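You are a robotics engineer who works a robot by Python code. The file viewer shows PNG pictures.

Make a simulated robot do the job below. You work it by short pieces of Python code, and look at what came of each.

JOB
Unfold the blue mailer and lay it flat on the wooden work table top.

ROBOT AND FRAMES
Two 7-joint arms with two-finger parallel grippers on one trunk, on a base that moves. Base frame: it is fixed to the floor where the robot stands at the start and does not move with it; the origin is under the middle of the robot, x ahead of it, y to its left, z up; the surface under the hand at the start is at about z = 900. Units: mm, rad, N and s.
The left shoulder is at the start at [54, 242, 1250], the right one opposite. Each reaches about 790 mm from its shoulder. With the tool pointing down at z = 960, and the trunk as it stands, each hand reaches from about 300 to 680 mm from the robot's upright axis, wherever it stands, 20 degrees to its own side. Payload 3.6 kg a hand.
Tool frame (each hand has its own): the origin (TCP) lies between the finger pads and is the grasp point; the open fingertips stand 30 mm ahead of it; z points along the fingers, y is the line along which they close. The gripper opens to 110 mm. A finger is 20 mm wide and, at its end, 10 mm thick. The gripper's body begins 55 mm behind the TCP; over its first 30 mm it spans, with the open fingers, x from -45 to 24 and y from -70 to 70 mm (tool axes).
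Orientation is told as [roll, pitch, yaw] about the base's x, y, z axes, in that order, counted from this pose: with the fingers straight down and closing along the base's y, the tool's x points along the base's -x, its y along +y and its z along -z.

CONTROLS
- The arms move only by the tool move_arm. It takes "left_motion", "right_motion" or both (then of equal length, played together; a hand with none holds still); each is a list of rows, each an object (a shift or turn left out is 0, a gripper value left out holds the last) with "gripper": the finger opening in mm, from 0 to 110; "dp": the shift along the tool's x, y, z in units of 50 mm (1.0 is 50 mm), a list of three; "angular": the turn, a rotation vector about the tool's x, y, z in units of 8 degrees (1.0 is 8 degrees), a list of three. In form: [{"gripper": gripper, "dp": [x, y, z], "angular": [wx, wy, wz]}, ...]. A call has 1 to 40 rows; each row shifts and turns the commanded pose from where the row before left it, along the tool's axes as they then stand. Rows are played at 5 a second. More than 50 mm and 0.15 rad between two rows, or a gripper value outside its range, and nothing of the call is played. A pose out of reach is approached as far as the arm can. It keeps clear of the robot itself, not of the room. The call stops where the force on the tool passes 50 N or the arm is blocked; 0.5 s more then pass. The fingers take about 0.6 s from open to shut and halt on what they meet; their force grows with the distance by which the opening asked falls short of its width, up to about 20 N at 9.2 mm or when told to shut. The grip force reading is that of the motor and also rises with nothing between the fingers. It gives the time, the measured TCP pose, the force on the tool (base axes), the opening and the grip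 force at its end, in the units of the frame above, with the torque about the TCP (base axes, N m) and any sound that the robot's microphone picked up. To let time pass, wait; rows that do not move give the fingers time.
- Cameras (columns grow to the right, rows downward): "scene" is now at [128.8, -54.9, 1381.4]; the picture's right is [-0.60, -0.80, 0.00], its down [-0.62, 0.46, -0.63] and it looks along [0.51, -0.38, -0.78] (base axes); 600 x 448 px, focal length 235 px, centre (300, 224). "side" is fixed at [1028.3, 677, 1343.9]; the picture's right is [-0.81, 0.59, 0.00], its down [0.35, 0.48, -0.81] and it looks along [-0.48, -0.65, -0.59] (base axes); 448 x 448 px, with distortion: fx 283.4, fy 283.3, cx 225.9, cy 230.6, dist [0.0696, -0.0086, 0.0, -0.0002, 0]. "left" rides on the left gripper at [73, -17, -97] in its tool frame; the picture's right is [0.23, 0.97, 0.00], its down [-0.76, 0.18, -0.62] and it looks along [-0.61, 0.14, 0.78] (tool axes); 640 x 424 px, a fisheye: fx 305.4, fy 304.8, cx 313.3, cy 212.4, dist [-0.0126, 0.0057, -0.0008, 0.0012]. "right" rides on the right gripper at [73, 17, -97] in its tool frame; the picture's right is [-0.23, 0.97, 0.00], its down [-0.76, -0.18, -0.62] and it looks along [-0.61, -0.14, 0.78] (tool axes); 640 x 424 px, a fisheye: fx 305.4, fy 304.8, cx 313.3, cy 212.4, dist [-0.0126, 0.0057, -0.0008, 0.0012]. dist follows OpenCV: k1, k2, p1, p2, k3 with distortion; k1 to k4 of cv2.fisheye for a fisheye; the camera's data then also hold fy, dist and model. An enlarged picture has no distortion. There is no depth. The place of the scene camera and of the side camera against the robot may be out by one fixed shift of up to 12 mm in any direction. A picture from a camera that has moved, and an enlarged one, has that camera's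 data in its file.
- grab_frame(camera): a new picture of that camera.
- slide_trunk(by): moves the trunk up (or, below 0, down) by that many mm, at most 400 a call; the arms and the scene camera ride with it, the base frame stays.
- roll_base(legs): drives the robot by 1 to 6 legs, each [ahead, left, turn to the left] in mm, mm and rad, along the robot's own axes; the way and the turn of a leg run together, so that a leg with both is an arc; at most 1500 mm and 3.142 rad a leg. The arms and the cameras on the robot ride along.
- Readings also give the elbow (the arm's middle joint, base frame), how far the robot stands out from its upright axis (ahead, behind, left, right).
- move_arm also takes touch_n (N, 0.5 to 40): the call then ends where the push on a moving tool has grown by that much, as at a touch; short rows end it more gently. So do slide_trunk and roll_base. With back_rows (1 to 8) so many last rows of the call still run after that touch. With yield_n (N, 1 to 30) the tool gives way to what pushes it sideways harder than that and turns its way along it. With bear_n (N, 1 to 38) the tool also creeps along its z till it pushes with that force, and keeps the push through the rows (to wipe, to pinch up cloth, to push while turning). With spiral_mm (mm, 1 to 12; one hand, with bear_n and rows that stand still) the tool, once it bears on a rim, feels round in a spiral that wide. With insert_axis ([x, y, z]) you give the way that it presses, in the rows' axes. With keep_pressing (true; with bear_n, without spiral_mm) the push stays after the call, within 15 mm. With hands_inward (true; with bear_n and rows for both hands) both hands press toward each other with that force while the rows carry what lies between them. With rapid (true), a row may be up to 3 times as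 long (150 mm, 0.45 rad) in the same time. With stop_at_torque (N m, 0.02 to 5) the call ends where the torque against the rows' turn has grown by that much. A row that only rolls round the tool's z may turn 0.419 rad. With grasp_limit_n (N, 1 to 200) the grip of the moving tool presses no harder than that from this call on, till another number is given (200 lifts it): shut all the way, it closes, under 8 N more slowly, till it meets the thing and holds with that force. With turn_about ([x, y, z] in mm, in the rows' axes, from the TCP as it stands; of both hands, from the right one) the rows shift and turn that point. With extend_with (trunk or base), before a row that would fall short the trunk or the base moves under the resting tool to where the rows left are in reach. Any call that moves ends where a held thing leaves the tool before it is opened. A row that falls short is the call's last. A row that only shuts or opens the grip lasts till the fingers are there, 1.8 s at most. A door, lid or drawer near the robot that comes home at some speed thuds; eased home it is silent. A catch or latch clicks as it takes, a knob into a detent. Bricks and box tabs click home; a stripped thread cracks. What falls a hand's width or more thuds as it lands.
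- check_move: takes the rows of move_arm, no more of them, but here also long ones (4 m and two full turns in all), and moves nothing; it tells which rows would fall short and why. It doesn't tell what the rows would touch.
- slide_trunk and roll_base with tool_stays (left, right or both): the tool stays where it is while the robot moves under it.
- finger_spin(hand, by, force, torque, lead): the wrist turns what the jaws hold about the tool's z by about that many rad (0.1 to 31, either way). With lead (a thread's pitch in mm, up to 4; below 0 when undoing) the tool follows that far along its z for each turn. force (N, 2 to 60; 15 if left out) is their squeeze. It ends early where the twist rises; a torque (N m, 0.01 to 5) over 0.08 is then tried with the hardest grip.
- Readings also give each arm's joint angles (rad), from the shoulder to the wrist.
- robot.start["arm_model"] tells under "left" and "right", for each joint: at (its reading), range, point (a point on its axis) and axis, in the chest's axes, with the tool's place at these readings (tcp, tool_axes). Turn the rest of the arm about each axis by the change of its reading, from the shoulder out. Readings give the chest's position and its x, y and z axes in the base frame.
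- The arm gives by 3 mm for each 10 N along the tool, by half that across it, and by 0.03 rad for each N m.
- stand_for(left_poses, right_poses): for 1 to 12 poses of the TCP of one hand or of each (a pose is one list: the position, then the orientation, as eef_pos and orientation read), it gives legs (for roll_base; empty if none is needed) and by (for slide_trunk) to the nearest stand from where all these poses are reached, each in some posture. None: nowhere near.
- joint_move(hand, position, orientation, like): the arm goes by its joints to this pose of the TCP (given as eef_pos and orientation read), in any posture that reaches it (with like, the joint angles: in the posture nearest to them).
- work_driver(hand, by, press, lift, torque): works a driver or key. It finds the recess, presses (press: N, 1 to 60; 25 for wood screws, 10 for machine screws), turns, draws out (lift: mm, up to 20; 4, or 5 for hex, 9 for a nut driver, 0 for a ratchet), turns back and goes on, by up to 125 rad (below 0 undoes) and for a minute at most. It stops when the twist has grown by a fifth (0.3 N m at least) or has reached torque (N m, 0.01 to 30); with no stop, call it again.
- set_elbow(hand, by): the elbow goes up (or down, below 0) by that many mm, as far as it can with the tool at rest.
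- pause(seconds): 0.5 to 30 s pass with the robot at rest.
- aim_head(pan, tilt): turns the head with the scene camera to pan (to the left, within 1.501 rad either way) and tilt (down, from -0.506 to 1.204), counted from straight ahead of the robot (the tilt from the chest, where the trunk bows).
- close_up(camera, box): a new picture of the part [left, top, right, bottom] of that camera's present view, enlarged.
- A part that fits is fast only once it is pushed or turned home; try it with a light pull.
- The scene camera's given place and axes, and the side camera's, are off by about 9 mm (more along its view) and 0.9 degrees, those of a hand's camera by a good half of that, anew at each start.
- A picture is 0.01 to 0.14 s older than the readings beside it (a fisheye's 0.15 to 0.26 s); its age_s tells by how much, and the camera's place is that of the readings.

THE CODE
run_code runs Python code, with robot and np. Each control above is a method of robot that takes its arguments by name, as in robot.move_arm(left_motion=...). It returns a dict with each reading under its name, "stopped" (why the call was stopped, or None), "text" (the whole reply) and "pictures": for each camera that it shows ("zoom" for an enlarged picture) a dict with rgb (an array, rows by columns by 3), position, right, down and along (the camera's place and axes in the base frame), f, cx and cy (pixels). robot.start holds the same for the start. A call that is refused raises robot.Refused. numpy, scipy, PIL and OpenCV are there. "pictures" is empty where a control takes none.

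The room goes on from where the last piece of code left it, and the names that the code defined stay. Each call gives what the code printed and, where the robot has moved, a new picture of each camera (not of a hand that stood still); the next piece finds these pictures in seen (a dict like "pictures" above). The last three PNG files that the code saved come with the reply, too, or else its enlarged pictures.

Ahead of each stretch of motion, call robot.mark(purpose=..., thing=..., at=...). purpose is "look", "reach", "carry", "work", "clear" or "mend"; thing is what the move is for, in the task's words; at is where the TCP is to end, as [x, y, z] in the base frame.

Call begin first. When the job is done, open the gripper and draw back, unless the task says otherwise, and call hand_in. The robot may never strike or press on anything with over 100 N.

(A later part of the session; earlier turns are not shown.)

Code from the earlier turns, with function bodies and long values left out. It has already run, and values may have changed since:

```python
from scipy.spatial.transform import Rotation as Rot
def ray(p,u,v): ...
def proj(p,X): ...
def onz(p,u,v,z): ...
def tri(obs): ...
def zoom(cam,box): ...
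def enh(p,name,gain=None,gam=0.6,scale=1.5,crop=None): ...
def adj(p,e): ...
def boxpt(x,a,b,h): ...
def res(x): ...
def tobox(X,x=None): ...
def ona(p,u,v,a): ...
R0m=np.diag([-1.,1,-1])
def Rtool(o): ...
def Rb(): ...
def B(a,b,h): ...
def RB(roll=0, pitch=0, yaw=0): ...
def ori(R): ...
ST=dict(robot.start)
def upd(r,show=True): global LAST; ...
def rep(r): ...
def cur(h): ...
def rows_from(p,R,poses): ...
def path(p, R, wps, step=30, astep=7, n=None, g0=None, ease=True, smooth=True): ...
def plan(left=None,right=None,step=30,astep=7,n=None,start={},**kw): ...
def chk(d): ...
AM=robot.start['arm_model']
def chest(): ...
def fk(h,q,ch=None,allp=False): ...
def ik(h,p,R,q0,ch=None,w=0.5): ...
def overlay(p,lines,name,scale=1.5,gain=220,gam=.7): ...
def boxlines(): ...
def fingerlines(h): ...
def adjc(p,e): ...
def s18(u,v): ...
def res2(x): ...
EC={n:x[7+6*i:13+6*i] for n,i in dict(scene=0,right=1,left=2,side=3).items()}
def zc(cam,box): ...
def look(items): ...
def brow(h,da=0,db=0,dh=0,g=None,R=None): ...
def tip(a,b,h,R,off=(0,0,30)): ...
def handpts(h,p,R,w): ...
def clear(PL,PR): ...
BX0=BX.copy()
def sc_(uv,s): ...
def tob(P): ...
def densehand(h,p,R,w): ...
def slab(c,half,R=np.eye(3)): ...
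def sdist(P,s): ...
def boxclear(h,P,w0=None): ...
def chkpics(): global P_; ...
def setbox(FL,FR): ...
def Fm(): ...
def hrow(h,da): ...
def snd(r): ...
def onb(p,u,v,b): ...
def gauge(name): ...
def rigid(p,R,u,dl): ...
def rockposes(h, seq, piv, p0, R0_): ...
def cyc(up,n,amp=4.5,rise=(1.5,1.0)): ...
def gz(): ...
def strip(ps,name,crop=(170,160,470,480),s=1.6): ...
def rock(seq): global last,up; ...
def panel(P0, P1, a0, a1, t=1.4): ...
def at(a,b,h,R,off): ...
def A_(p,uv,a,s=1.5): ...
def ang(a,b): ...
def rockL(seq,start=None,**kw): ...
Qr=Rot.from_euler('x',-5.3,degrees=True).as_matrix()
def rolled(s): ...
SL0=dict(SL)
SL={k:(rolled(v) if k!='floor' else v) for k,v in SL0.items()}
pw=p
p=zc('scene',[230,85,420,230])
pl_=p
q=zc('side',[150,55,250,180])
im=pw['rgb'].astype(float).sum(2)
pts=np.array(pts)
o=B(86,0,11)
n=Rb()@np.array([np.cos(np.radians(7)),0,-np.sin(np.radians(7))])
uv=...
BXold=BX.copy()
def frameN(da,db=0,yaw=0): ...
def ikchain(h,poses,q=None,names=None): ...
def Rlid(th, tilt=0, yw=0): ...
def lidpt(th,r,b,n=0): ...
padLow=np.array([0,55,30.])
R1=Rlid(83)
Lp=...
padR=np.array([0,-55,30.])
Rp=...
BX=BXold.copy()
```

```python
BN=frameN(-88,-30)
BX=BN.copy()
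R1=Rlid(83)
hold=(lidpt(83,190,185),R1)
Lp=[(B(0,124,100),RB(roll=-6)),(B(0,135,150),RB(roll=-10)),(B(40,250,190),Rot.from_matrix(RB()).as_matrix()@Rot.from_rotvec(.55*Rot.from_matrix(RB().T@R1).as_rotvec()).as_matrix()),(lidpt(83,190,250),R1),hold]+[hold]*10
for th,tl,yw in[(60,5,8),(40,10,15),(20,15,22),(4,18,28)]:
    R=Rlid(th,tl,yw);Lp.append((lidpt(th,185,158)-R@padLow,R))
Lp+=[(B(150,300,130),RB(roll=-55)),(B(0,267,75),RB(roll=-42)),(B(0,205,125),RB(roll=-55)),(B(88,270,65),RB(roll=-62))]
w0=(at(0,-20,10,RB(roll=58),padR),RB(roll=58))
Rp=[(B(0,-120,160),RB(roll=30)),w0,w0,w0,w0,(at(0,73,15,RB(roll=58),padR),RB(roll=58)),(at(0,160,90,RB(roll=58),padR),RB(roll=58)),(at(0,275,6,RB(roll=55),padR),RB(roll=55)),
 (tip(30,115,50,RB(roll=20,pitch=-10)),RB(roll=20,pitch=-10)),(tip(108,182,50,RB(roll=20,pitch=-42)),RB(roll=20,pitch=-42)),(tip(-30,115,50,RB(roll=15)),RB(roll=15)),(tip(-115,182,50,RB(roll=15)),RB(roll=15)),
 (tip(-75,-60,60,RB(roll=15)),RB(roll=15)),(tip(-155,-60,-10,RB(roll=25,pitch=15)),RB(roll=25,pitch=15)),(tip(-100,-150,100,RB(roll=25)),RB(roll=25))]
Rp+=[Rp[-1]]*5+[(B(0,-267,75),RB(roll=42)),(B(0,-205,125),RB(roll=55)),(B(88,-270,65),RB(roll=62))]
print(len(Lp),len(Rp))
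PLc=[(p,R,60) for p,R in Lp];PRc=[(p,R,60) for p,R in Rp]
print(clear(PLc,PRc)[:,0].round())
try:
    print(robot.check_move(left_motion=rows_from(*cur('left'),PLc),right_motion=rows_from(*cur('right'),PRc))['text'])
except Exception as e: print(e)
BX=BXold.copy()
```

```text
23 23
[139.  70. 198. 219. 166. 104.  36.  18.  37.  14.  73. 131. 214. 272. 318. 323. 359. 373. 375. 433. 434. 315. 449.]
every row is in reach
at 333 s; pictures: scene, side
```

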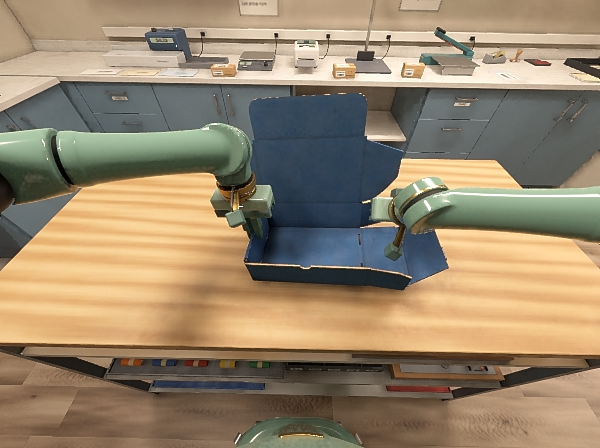

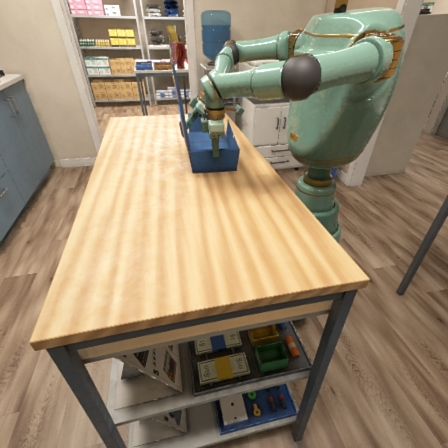

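```python
BX=BXold.copy()
pR,RR=cur('right');pLh,RLh=cur('left')
push=[(pR+Rb()@np.array([da,0,0]),RR,3) for da in(4,8)]
out1=[(tip(62,-170,88,RB(pitch=-30)),RB(pitch=-30),10)]
BX=BN.copy()
Rw=RB(roll=50)
out2=[(B(45,-120,170),RB(roll=12,pitch=-14),40),(B(0,-75,170),RB(roll=35),85),(at(0,-30,62,RB(roll=56),padR),RB(roll=56),110)]
Rt=RB(roll=-5.9,yaw=-1.3);pt=B(1.0,124.2,95.2)
n=17
PR=push+path(push[-1][0],RR,out1+out2,n=n,g0=3)
PL=[(pLh,RLh,None)]*6+path(pLh,RLh,[(pLh+[0,0,5]+.1*(pt-pLh),None,None),(pt+[0,0,5]+.1*(pLh-pt),Rt,None),(pt,Rt,None)],n=10)
PL+=[PL[-1]]*(len(PR)-len(PL))
print(clear(PL,PR)[:,0].round())
# clearance to the moving box
SL['bear']=slab((98,-160,68),(14,38,36))
T0=(BXold.copy())
for (pl,Rl,_),(pr,Rr,g) in zip(PL,PR):
    # express right hand in the frame of the box as it was
    Q=RLh@Rl.T;pp=pLh+Q@(pr-pl);BX=BXold.copy();X=tob(densehand('right',pp,Q@Rr,g));dd={k:sdist(X,s).min() for k,s in SL.items()};k=min(dd,key=dd.get);print(k,round(dd[k]),end=' | ')
BX=BXold.copy()
d={'left_motion':rows_from(pLh,RLh,PL),'right_motion':rows_from(pR,RR,PR)};chk(d)
```

```text
[188. 188. 186. 182. 176. 175. 175. 172. 166. 157. 140. 124. 107.  91.  77.  63.  50.  38.  33.]
bear -14 | bear -13 | bear -13 | bear -8 | bear 14 | bear 35 | bear 54 | bear 68 | bear 77 | fear 77 | fear 74 | fear 71 | fear 70 | lid 65 | lid 59 | lid 56 | lid 53 | lid 49 | lid 46 | 19 rows: every row is in reach
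at 333 s; pictures: scene, side
```

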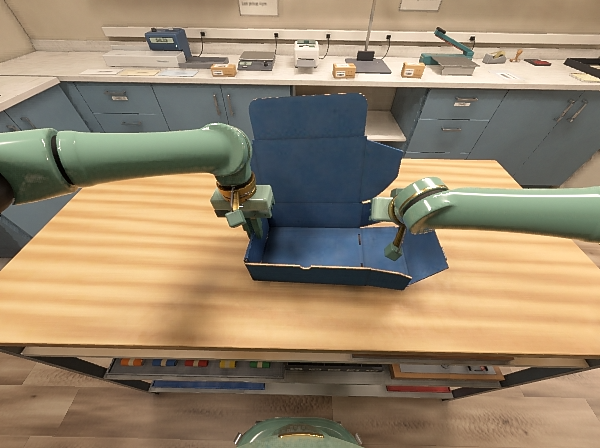

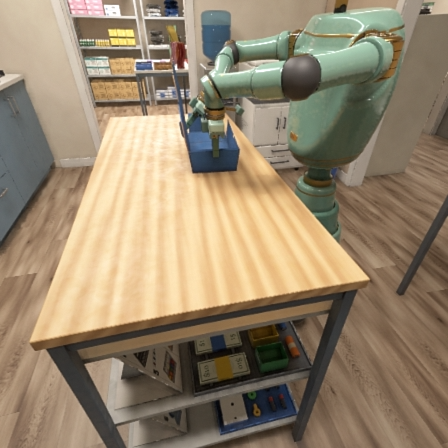

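```python
PR=PR[:2]+[PR[1]]+PR[2:];PL=[PL[0]]+PL
d={'left_motion':rows_from(pLh,RLh,PL),'right_motion':rows_from(pR,RR,PR)}
BX=BN.copy()
robot.mark(purpose='carry',thing='blue mailer: square it up near the table edge, to bend its front wall flat there',at=[float(v) for v in pt])
r=upd(robot.move_arm(**d))
p=zc('scene',[220,200,500,380]);ps=p;overlay(p,boxlines(),'a.png',scale=2,gain=230,gam=.8)
q=zc('side',[175,85,295,205]);qs=q;overlay(q,boxlines(),'b.png',scale=2,gain=255,gam=1)
```

```text
stopped: None clock 338.0
left tcp [ -0.06 123.59  94.7 ] rpy [-6.3   0.03 -1.33] F [-0.49  0.66 -0.7 ] T [0.12, -0.0, -0.02] w 8.5 gf 20.7 elbow [-54.56 420.76 347.2 ]
right tcp [  0.21 -24.88 124.9 ] rpy [56.03 -0.48 -0.12] F [-0.78 -0.98 -0.4 ] T [-0.01, -0.03, -0.03] w 107.9 gf 0.0 elbow [-136.29 -433.74  264.9 ]
  > left joints allow a turn about the tool's z of: [5.061, -1.222]
  > right joints allow a turn about the tool's z of: [2.793, -4.189]
  > stops so far: 1, the hardest at 64 N
at 338 s; pictures: scene, right, left, side, a.png, b.png
```

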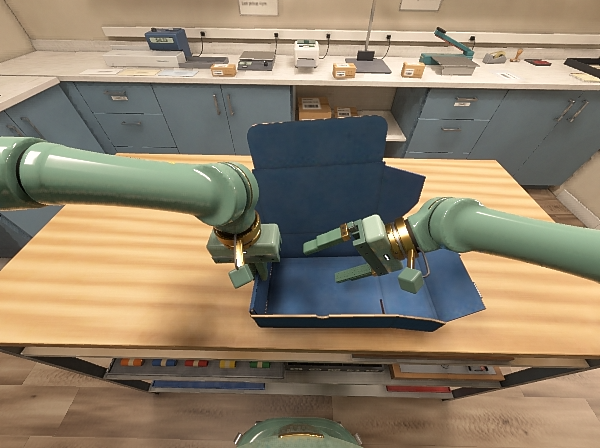

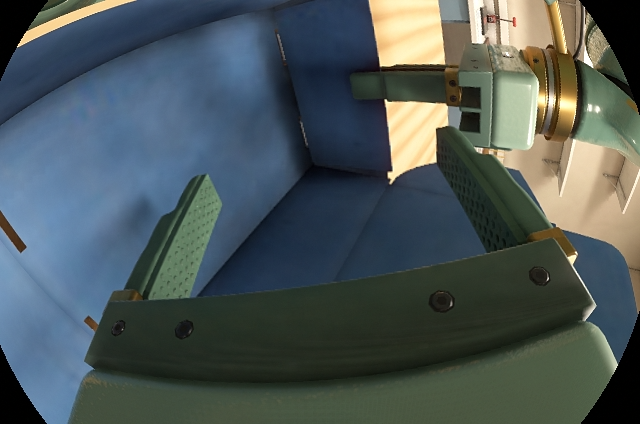

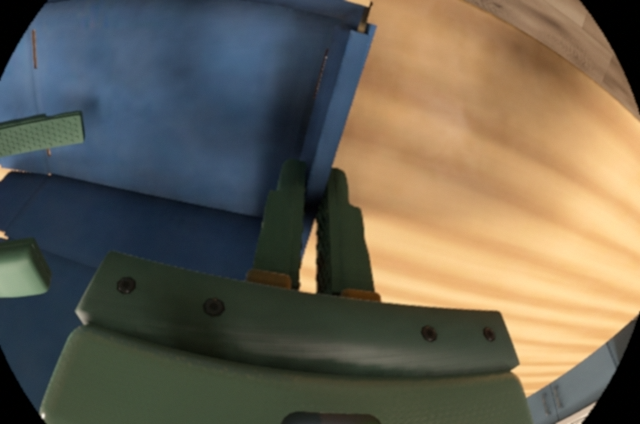

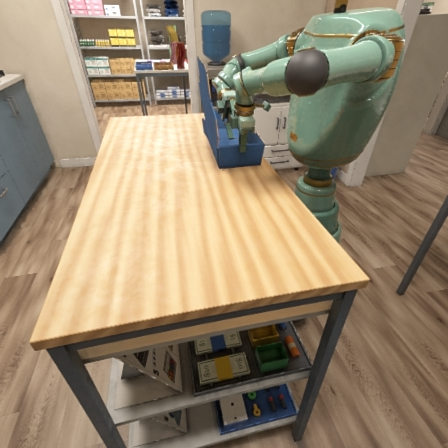

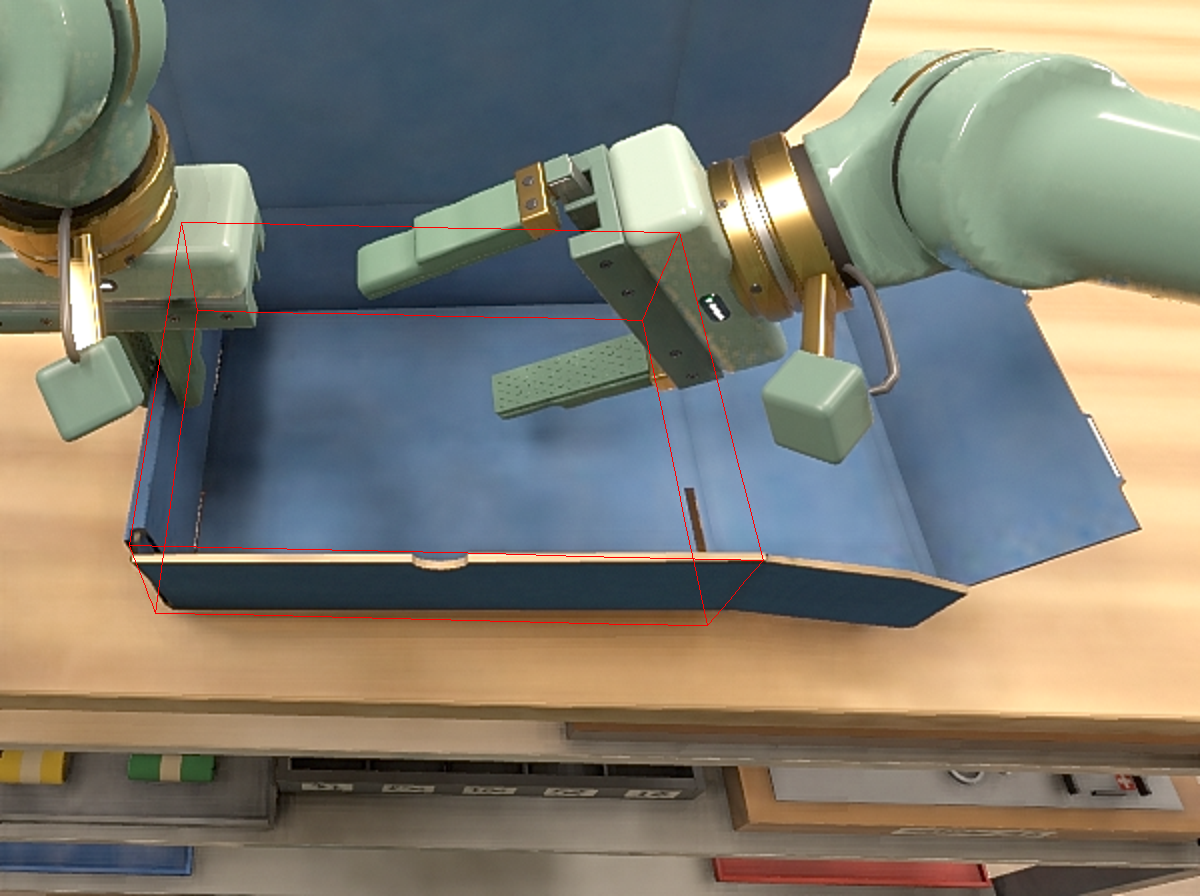

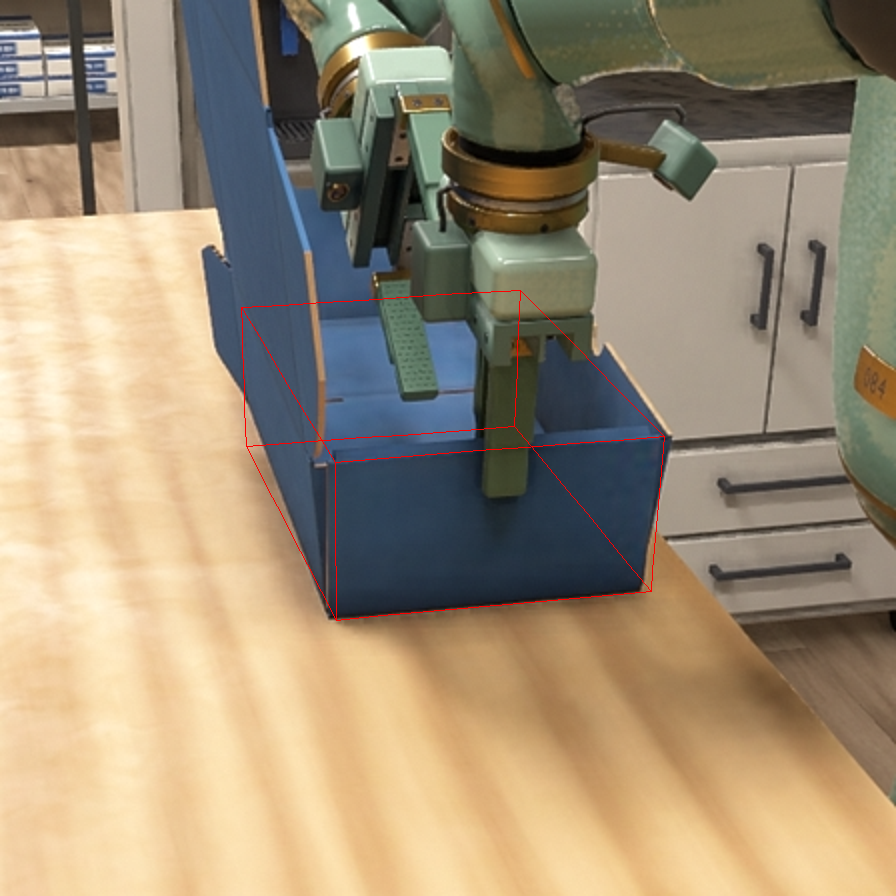

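```python
Rh=RB(roll=58)
PR=path(*cur('right'),[(at(0,-20,32,Rh,padR),Rh,110),(at(0,-15,11,Rh,padR),Rh,110)],step=12,g0=110)
d={'right_motion':rows_from(*cur('right'),PR)};print(len(PR),clear([(*cur('left'),None)]*len(PR),PR)[:,0].round())
robot.mark(purpose='work',thing='blue mailer: press its floor level before releasing the left wall',at=[float(v) for v in PR[-1][0]])
r=upd(robot.move_arm(**d))
p=zc('scene',[220,200,500,380]);ps=p;overlay(p,boxlines(),'a.png',scale=2,gain=230,gam=.8)
g=adjc(r['pictures']['right'],EC['right'])
uv=proj(g,np.array([B(-45,117,3)]))[0];print(uv)
p=zc('right',[int(uv[0])-45,int(uv[1])-35,int(uv[0])+45,int(uv[1])+55]);enh(p,'b.png',gain=130,scale=1.3)
```

```text
6 [32. 30. 32. 38. 45. 48.]
stopped: None clock 339.8
left tcp [  0.56 122.88  96.  ] rpy [-6.02 -0.02 -1.45] F [-0.23 -4.65 -1.2 ] T [0.31, -0.02, -0.03] w 10.0 gf 20.0 elbow [-56.72 419.96 349.  ]
right tcp [ 1.91 -8.46 73.6 ] rpy [58.27  0.03  0.15] F [0.65 2.33 3.7 ] T [0.18, -0.02, -0.01] w 108.7 gf 0.0 elbow [-134.7  -416.81  231.9 ]
  > right joints allow a turn about the tool's z of: [2.967, -4.014]
  > stops so far: 1, the hardest at 64 N
Traceback (most recent call last):
  File "code101", line 7, in <module>
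    g=adjc(r['pictures']['right'],EC['right'])
           ~~~~~~~~~~~~~^^^^^^^^^
KeyError: 'right'
at 340 s; pictures: scene, right, side, a.png
```

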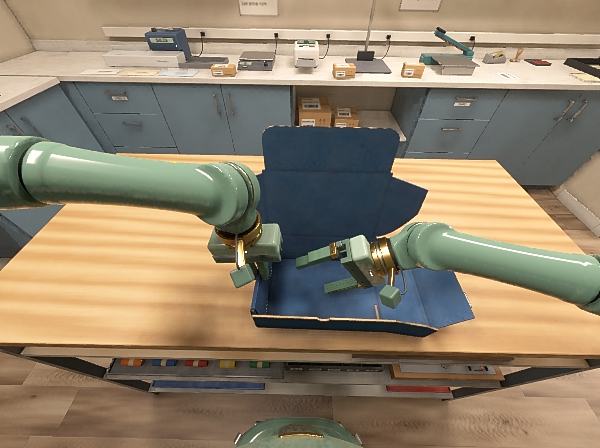

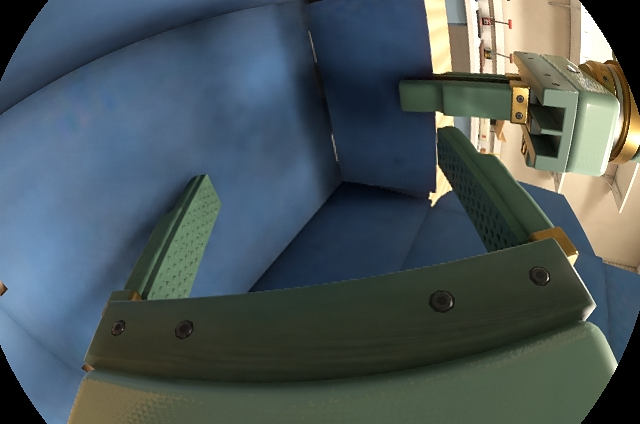

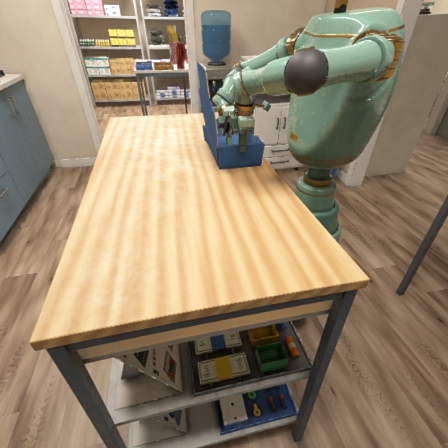

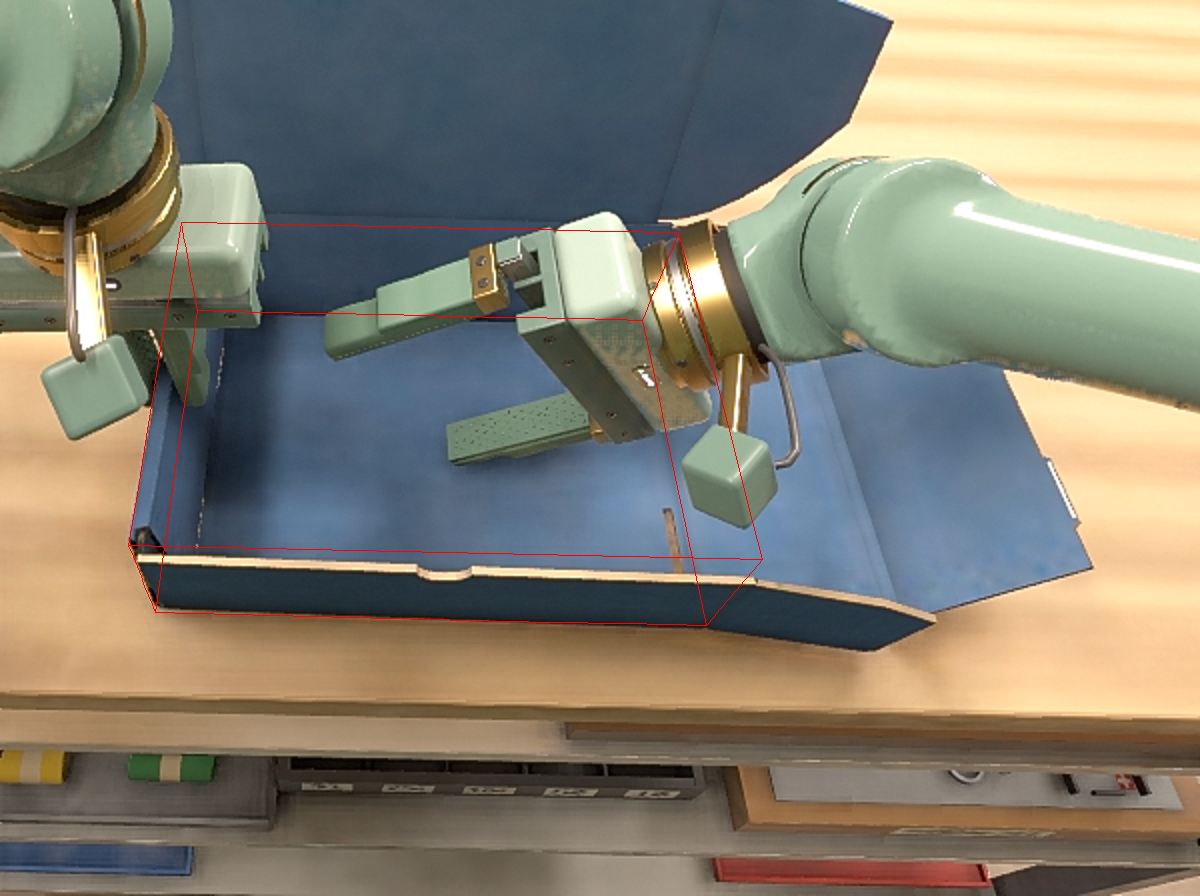

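```python
p=zc('right',[290,20,350,90]);enh(p,'a.png',gain=130,scale=1.3)
p=zc('right',[310,115,365,175]);enh(p,'b.png',gain=130,scale=1.3)
```

```text
at 340 s; pictures: a.png, b.png
```

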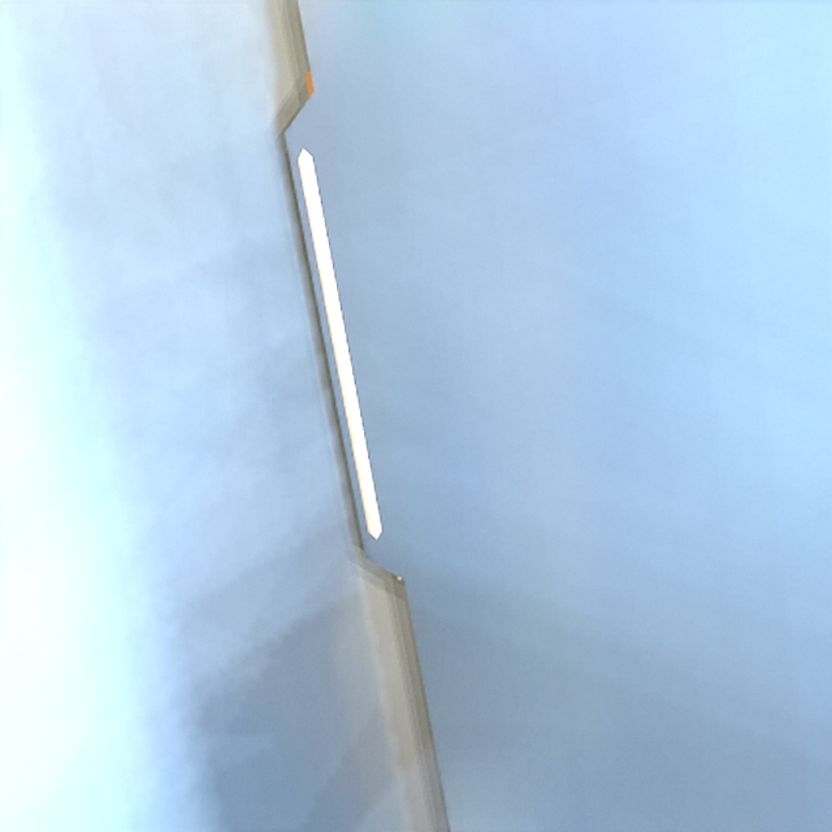

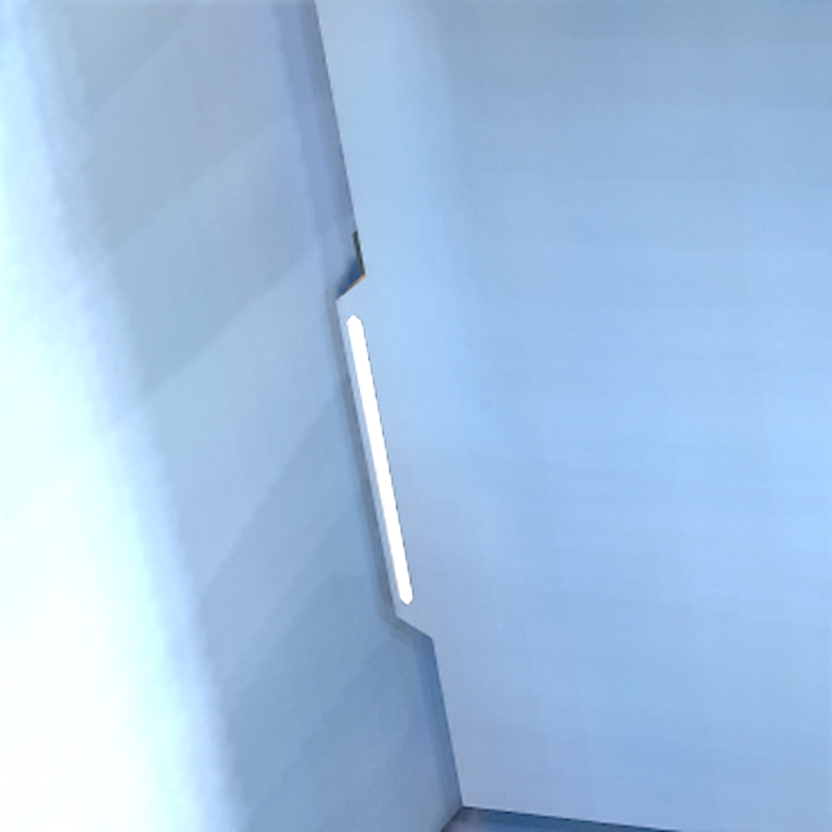

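```python
SL={k:SL0[k] for k in('front','back','lid','floor')}
SL['lw']=slab((0,126,42),(83,9,44))
SL['lid']=slab((104,0,200),(1.5,192,122),Rot.from_euler('y',6,degrees=True).as_matrix())
pLh,RLh=cur('left');R1=Rlid(84)
def sl(Ra,Rb_,f): return Ra@Rot.from_rotvec(f*Rot.from_matrix(Ra.T@Rb_).as_rotvec()).as_matrix()
first=[(pLh,RLh,22),(pLh+Rb()@np.array([0,1,8]),RLh,32),(pLh+Rb()@np.array([0,3,24]),RLh,36)]
wl=[(B(0,134,152),sl(RLh,R1,.06),40),(B(22,195,186),sl(RLh,R1,.45),46),(B(70,243,196),sl(RLh,R1,.85),50),(lidpt(84,195,238),R1,50)]
PL=first+path(first[-1][0],RLh,wl,g0=36,astep=7.2)
boxclear('left',PL);print(clear(PL,[(*cur('right'),None)]*len(PL))[:,0].round())
d={'left_motion':rows_from(pLh,RLh,PL)};chk(d)
print(max(np.linalg.norm(x['angular'])*8 for x in d['left_motion']))
```

```text
left lw -5 | lw 1 | lw 6 | lw 15 | lw 35 | lw 45 | lw 53 | lw 62 | lid 59 | lid 52 | lid 45 | lid 39 | lid 33 | lid 28 | lid 24 | lid 23 | lid 23 | lid 24 | lid 25 | lid 24 | lid 26 | lid 28
[ 47.  42.  43.  45.  50.  60.  71.  83.  94. 105. 115. 123. 132. 141. 150. 158. 167. 174. 180. 182. 183. 183.]
22 rows: every row is in reach
6.523533146584378
at 340 s; pictures: scene, side
```

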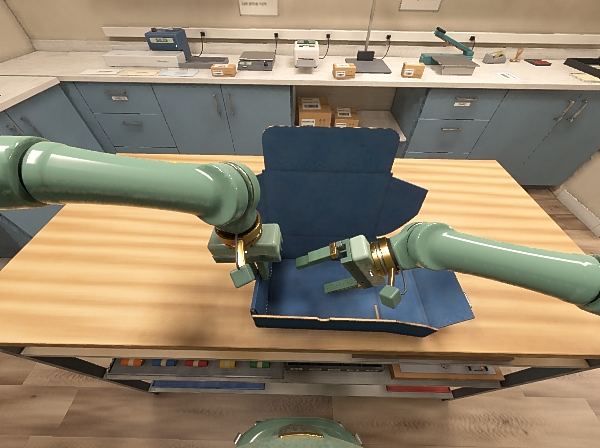

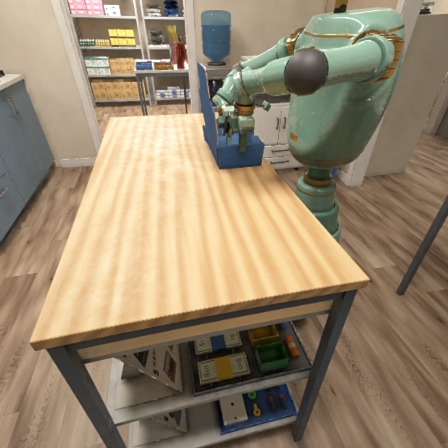

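```python
robot.mark(purpose='reach',thing="blue mailer: the lid's left flap, to hold the lid",at=[float(v) for v in lidpt(84,195,188)])
r=upd(robot.move_arm(**d))
p=zc('scene',[170,120,450,360]);ps=p;overlay(p,boxlines(),'a.png',scale=2,gain=230,gam=.8)
q=zc('side',[175,65,295,185]);qs=q;overlay(q,boxlines(),'b.png',scale=2,gain=255,gam=1)
```

```text
stopped: None clock 345.9
left tcp [102.75 238.31 194.6 ] rpy [-90.3   -0.28 -84.18] F [ 0.58  0.68 -1.2 ] T [-0.05, -0.01, 0.02] w 49.7 gf 0.1 elbow [-180.87  478.95  162.2 ]
right tcp [  2.16 -10.63  74.6 ] rpy [57.81  0.04  0.03] F [-0.63 -1.35  4.1 ] T [-0.08, 0.0, -0.01] w 109.2 gf 0.1 elbow [-137.95 -422.51  228.5 ]
  > left joints allow a turn about the tool's z of: [3.316, -3.84]
  > stops so far: 1, the hardest at 64 N
at 346 s; pictures: scene, left, side, a.png, b.png
```

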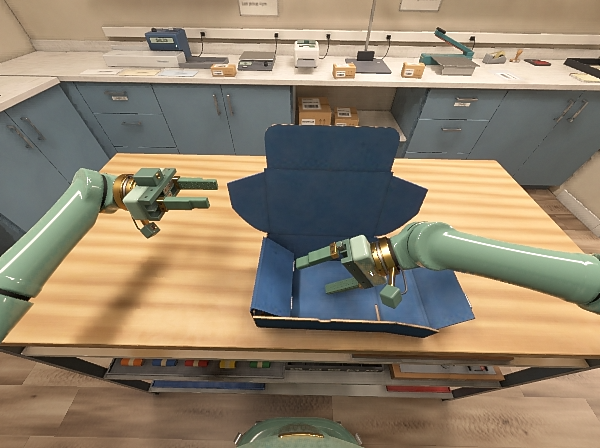

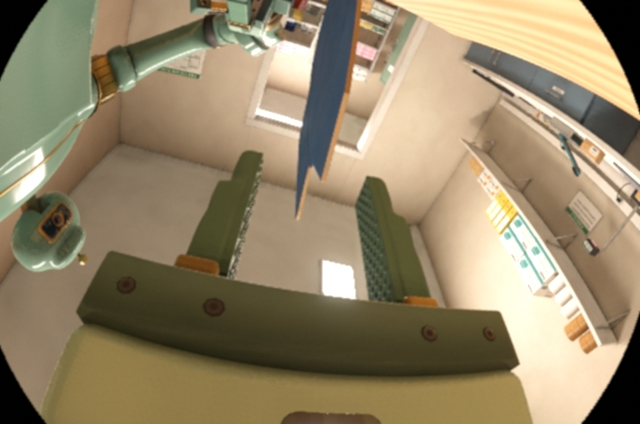

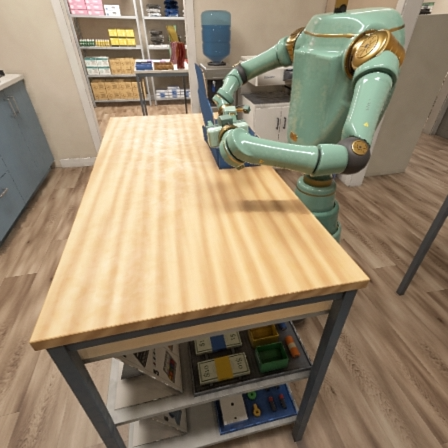

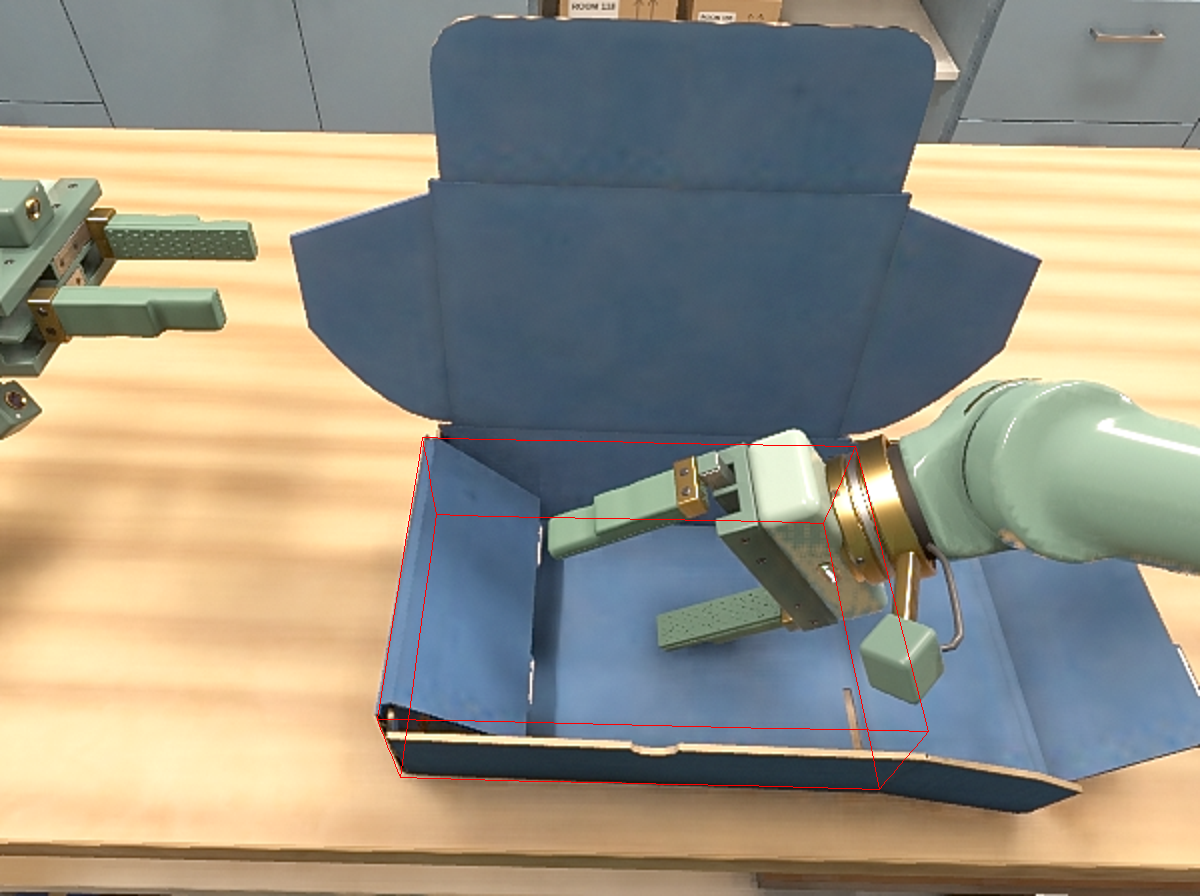

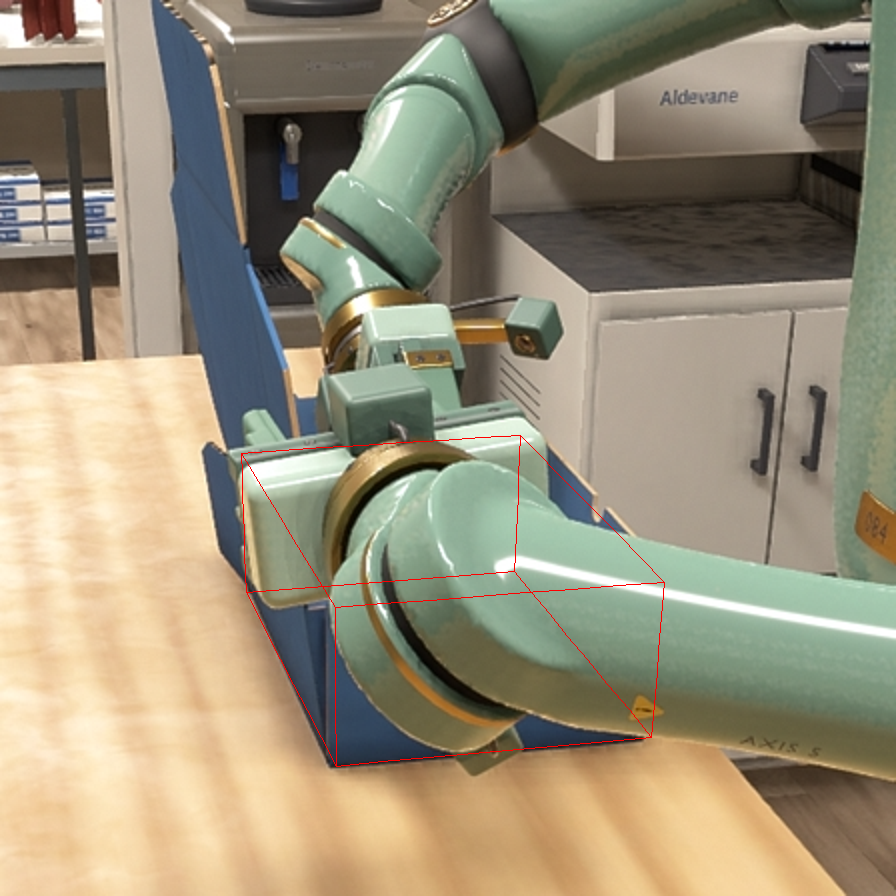

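```python
gl=adjc(robot.grab_frame(camera='left')['pictures']['left'],EC['left']);gr=adjc(robot.grab_frame(camera='right')['pictures']['right'],EC['right'])
X,e=tri([(ps,*sc_((291,237),2)),(qs,*sc_((289,368),2)),(gl,322,178)]);print('flap corner',tobox(X),e)
X,e=tri([(ps,*sc_((308,325),2)),(gl,347,91)]);print('flap low corner',tobox(X),e)
X,e=tri([(ps,*sc_((431,180),2)),(qs,*sc_((248,247),2))]);print('lid corner',tobox(X),e)
print('inner edge back corner',ona(ps,*sc_((540,498),2),79),' top fold front',ona(ps,*sc_((384,704),2),-79),ona(ps,*sc_((377,712),2),-83))
enh(gr,'a.png',gain=130,scale=1.8)
```

```text
flap corner [113.98 183.6  205.12] [1.   1.27 0.99]
flap low corner [107.   185.95 149.63] [0.62 0.62]
lid corner [116.92 109.9  238.65] [0.46 0.46]
inner edge back corner [79.   58.59 27.98]  top fold front [-79.   123.67  88.74] [-83.   126.16  89.33]
at 346 s; pictures: a.png
```

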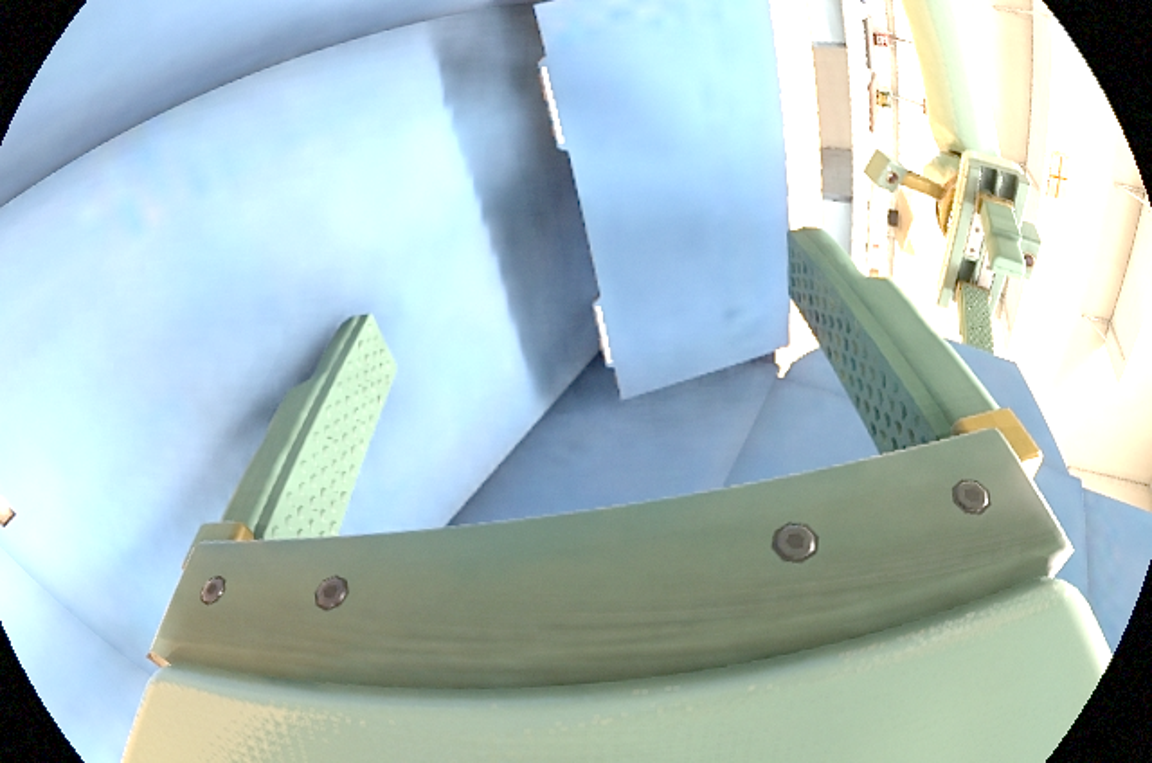

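```python
R1=Rlid(82.8);pg=B(111.8,183,188)
PL=path(*cur('left'),[(B(110,208,190),R1,40),(pg,R1,24)],n=6,g0=50)+[(pg,R1,8),(pg,R1,0)]
pR,RR=cur('right')
def padpose(a,b,h,roll,g): R=RB(roll=roll);return (at(a,b,h,R,np.array([0,-g/2,30.])),R,g)
up=[(pR+[0,0,3],RR,110),(pR+[0,0,4.5],RR,110)]
PR=up+path(up[-1][0],RR,[padpose(-12,35,16,58,110),padpose(-16,76,15.5,58,110)],n=6,g0=110)
print(clear(PL,PR)[:,0].round())
SL['lw']=slab((0,124,44),(83,5,44));SL['lin']=panel((59,29),(122,86),-79,79);boxclear('right',PR)
d={'left_motion':rows_from(*cur('left'),PL),'right_motion':rows_from(pR,RR,PR)};chk(d)
robot.mark(purpose='reach',thing="blue mailer: pinch the lid's flap, hook the left inner wall",at=[float(v) for v in PR[-1][0]])
r=upd(robot.move_arm(**d))
p=zc('scene',[170,140,390,340]);ps=p;overlay(p,boxlines(),'a.png',scale=1.6,gain=230,gam=.8)
```

```text
[179. 171. 157. 140. 126. 119. 119. 120.]
right floor 5 | floor 6 | floor 6 | floor 6 | floor 6 | floor 5 | floor 5 | lin 2
8 rows: every row is in reach
stopped: None clock 347.9
left tcp [110.45 183.32 187.6 ] rpy [-90.07   0.3  -82.39] F [-0.48  0.12  0.6 ] T [0.04, 0.03, -0.05] w 2.3 gf 20.4 elbow [-164.47  435.3   135.7 ]
right tcp [-18.92  78.21  78.9 ] rpy [58.27  0.27  0.1 ] F [-0.06  0.41 -0.6 ] T [0.02, 0.03, 0.0] w 110.2 gf 0.0 elbow [ -92.03 -358.12  218.4 ]
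  > left joints allow a turn about the tool's z of: [3.142, -3.84]
  > right joints allow a turn about the tool's z of: [1.571, -6.283]
  > stops so far: 1, the hardest at 64 N
at 348 s; pictures: scene, right, left, side, a.png
```

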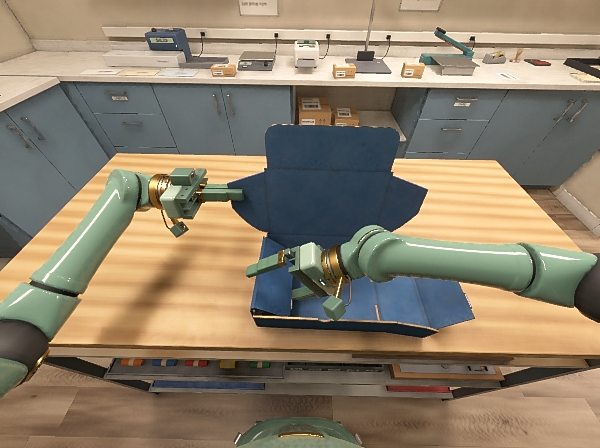

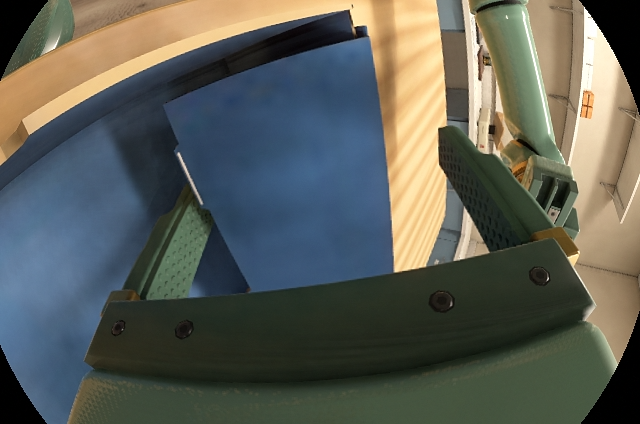

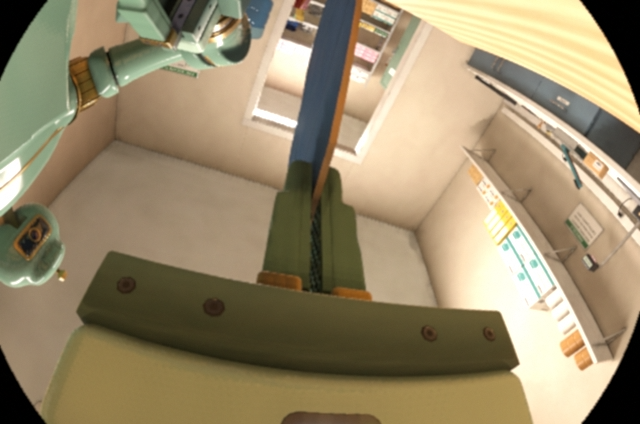

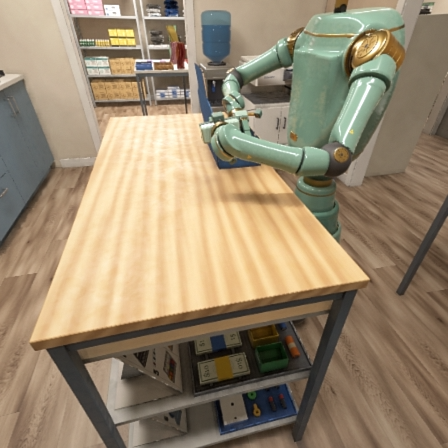

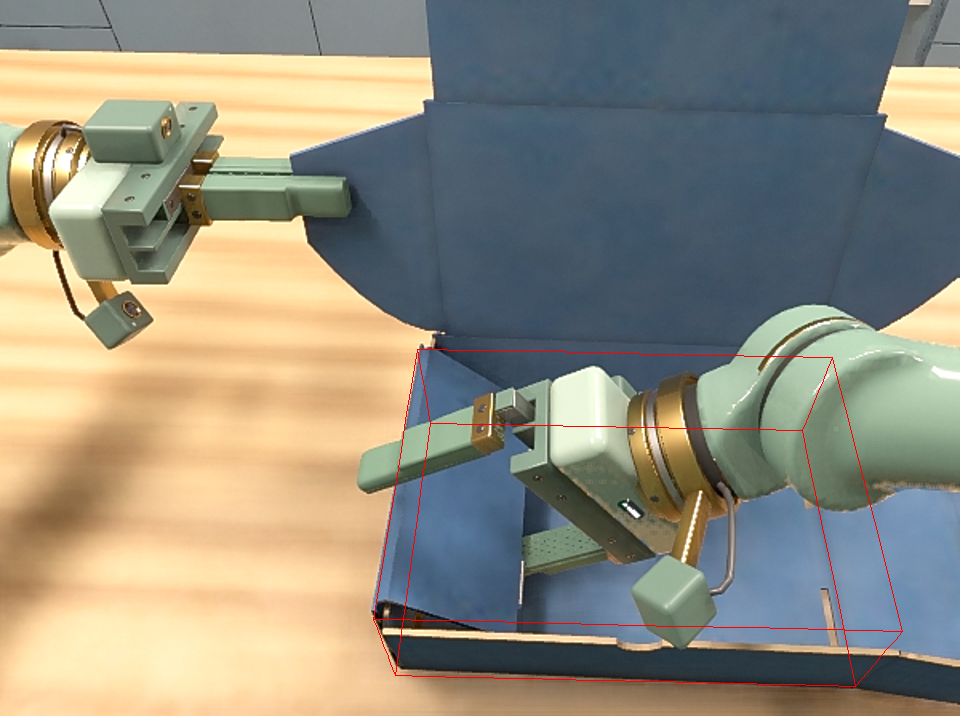

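```python
W=[(80,40,58,110),(85,62,58,110),(99,77,58,110),(127,86,57,100),(160,82,55,86),(188,68,53,72),(211,68,51,62),(238,65,49,54),(261,53,47,50)]
PR=path(*cur('right'),[padpose(-19,*w) for w in W],step=18,g0=110)
W2=[(274,35,46,46),(280,13,45,42)]
PR2=path(PR[-1][0],PR[-1][1],[padpose(-19,*w) for w in W2],step=14,g0=50)
print(clear([(*cur('left'),None)]*len(PR+PR2),PR+PR2)[:,0].round())
SL.pop('lw');SL.pop('lin');boxclear('right',PR+PR2)
d={'right_motion':rows_from(*cur('right'),PR)};chk({'right_motion':rows_from(*cur('right'),PR+PR2)})
robot.mark(purpose='work',thing='blue mailer: swing the left side wall open flat',at=[float(v) for v in PR2[-1][0]])
r=upd(robot.move_arm(**d))
p=zc('scene',[130,190,350,370]);ps=p;overlay(p,boxlines(),'a.png',scale=1.8,gain=230,gam=.8)
```

```text
[118. 114. 110. 104.  94.  82.  72.  64.  60.  63.  61.  56.  47.  38.  35.  34.  34.  38.  42.  43.]
right floor 12 | floor 25 | floor 41 | front 55 | front 60 | front 61 | front 62 | front 62 | front 58 | front 53 | front 52 | front 52 | front 54 | floor 53 | floor 47 | floor 44 | floor 38 | floor 25 | floor 11 | floor 4
20 rows: every row is in reach
stopped: None clock 351.6
left tcp [110.34 183.6  187.7 ] rpy [-89.46   0.46 -82.42] F [-0.15  0.37 -0.8 ] T [0.26, 0.07, -0.11] w 2.3 gf 20.1 elbow [-163.6   438.92  141.9 ]
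right tcp [-17.64 257.47  91.9 ] rpy [47.21  0.15 -0.09] F [ 0.55 -0.53  0.8 ] T [-0.01, -0.0, 0.03] w 50.4 gf 0.0 elbow [ -42.59 -169.36  241.  ]
  > right joints allow a turn about the tool's z of: [1.222, -6.283]
  > stops so far: 1, the hardest at 64 N
at 352 s; pictures: scene, right, left, side, a.png
```

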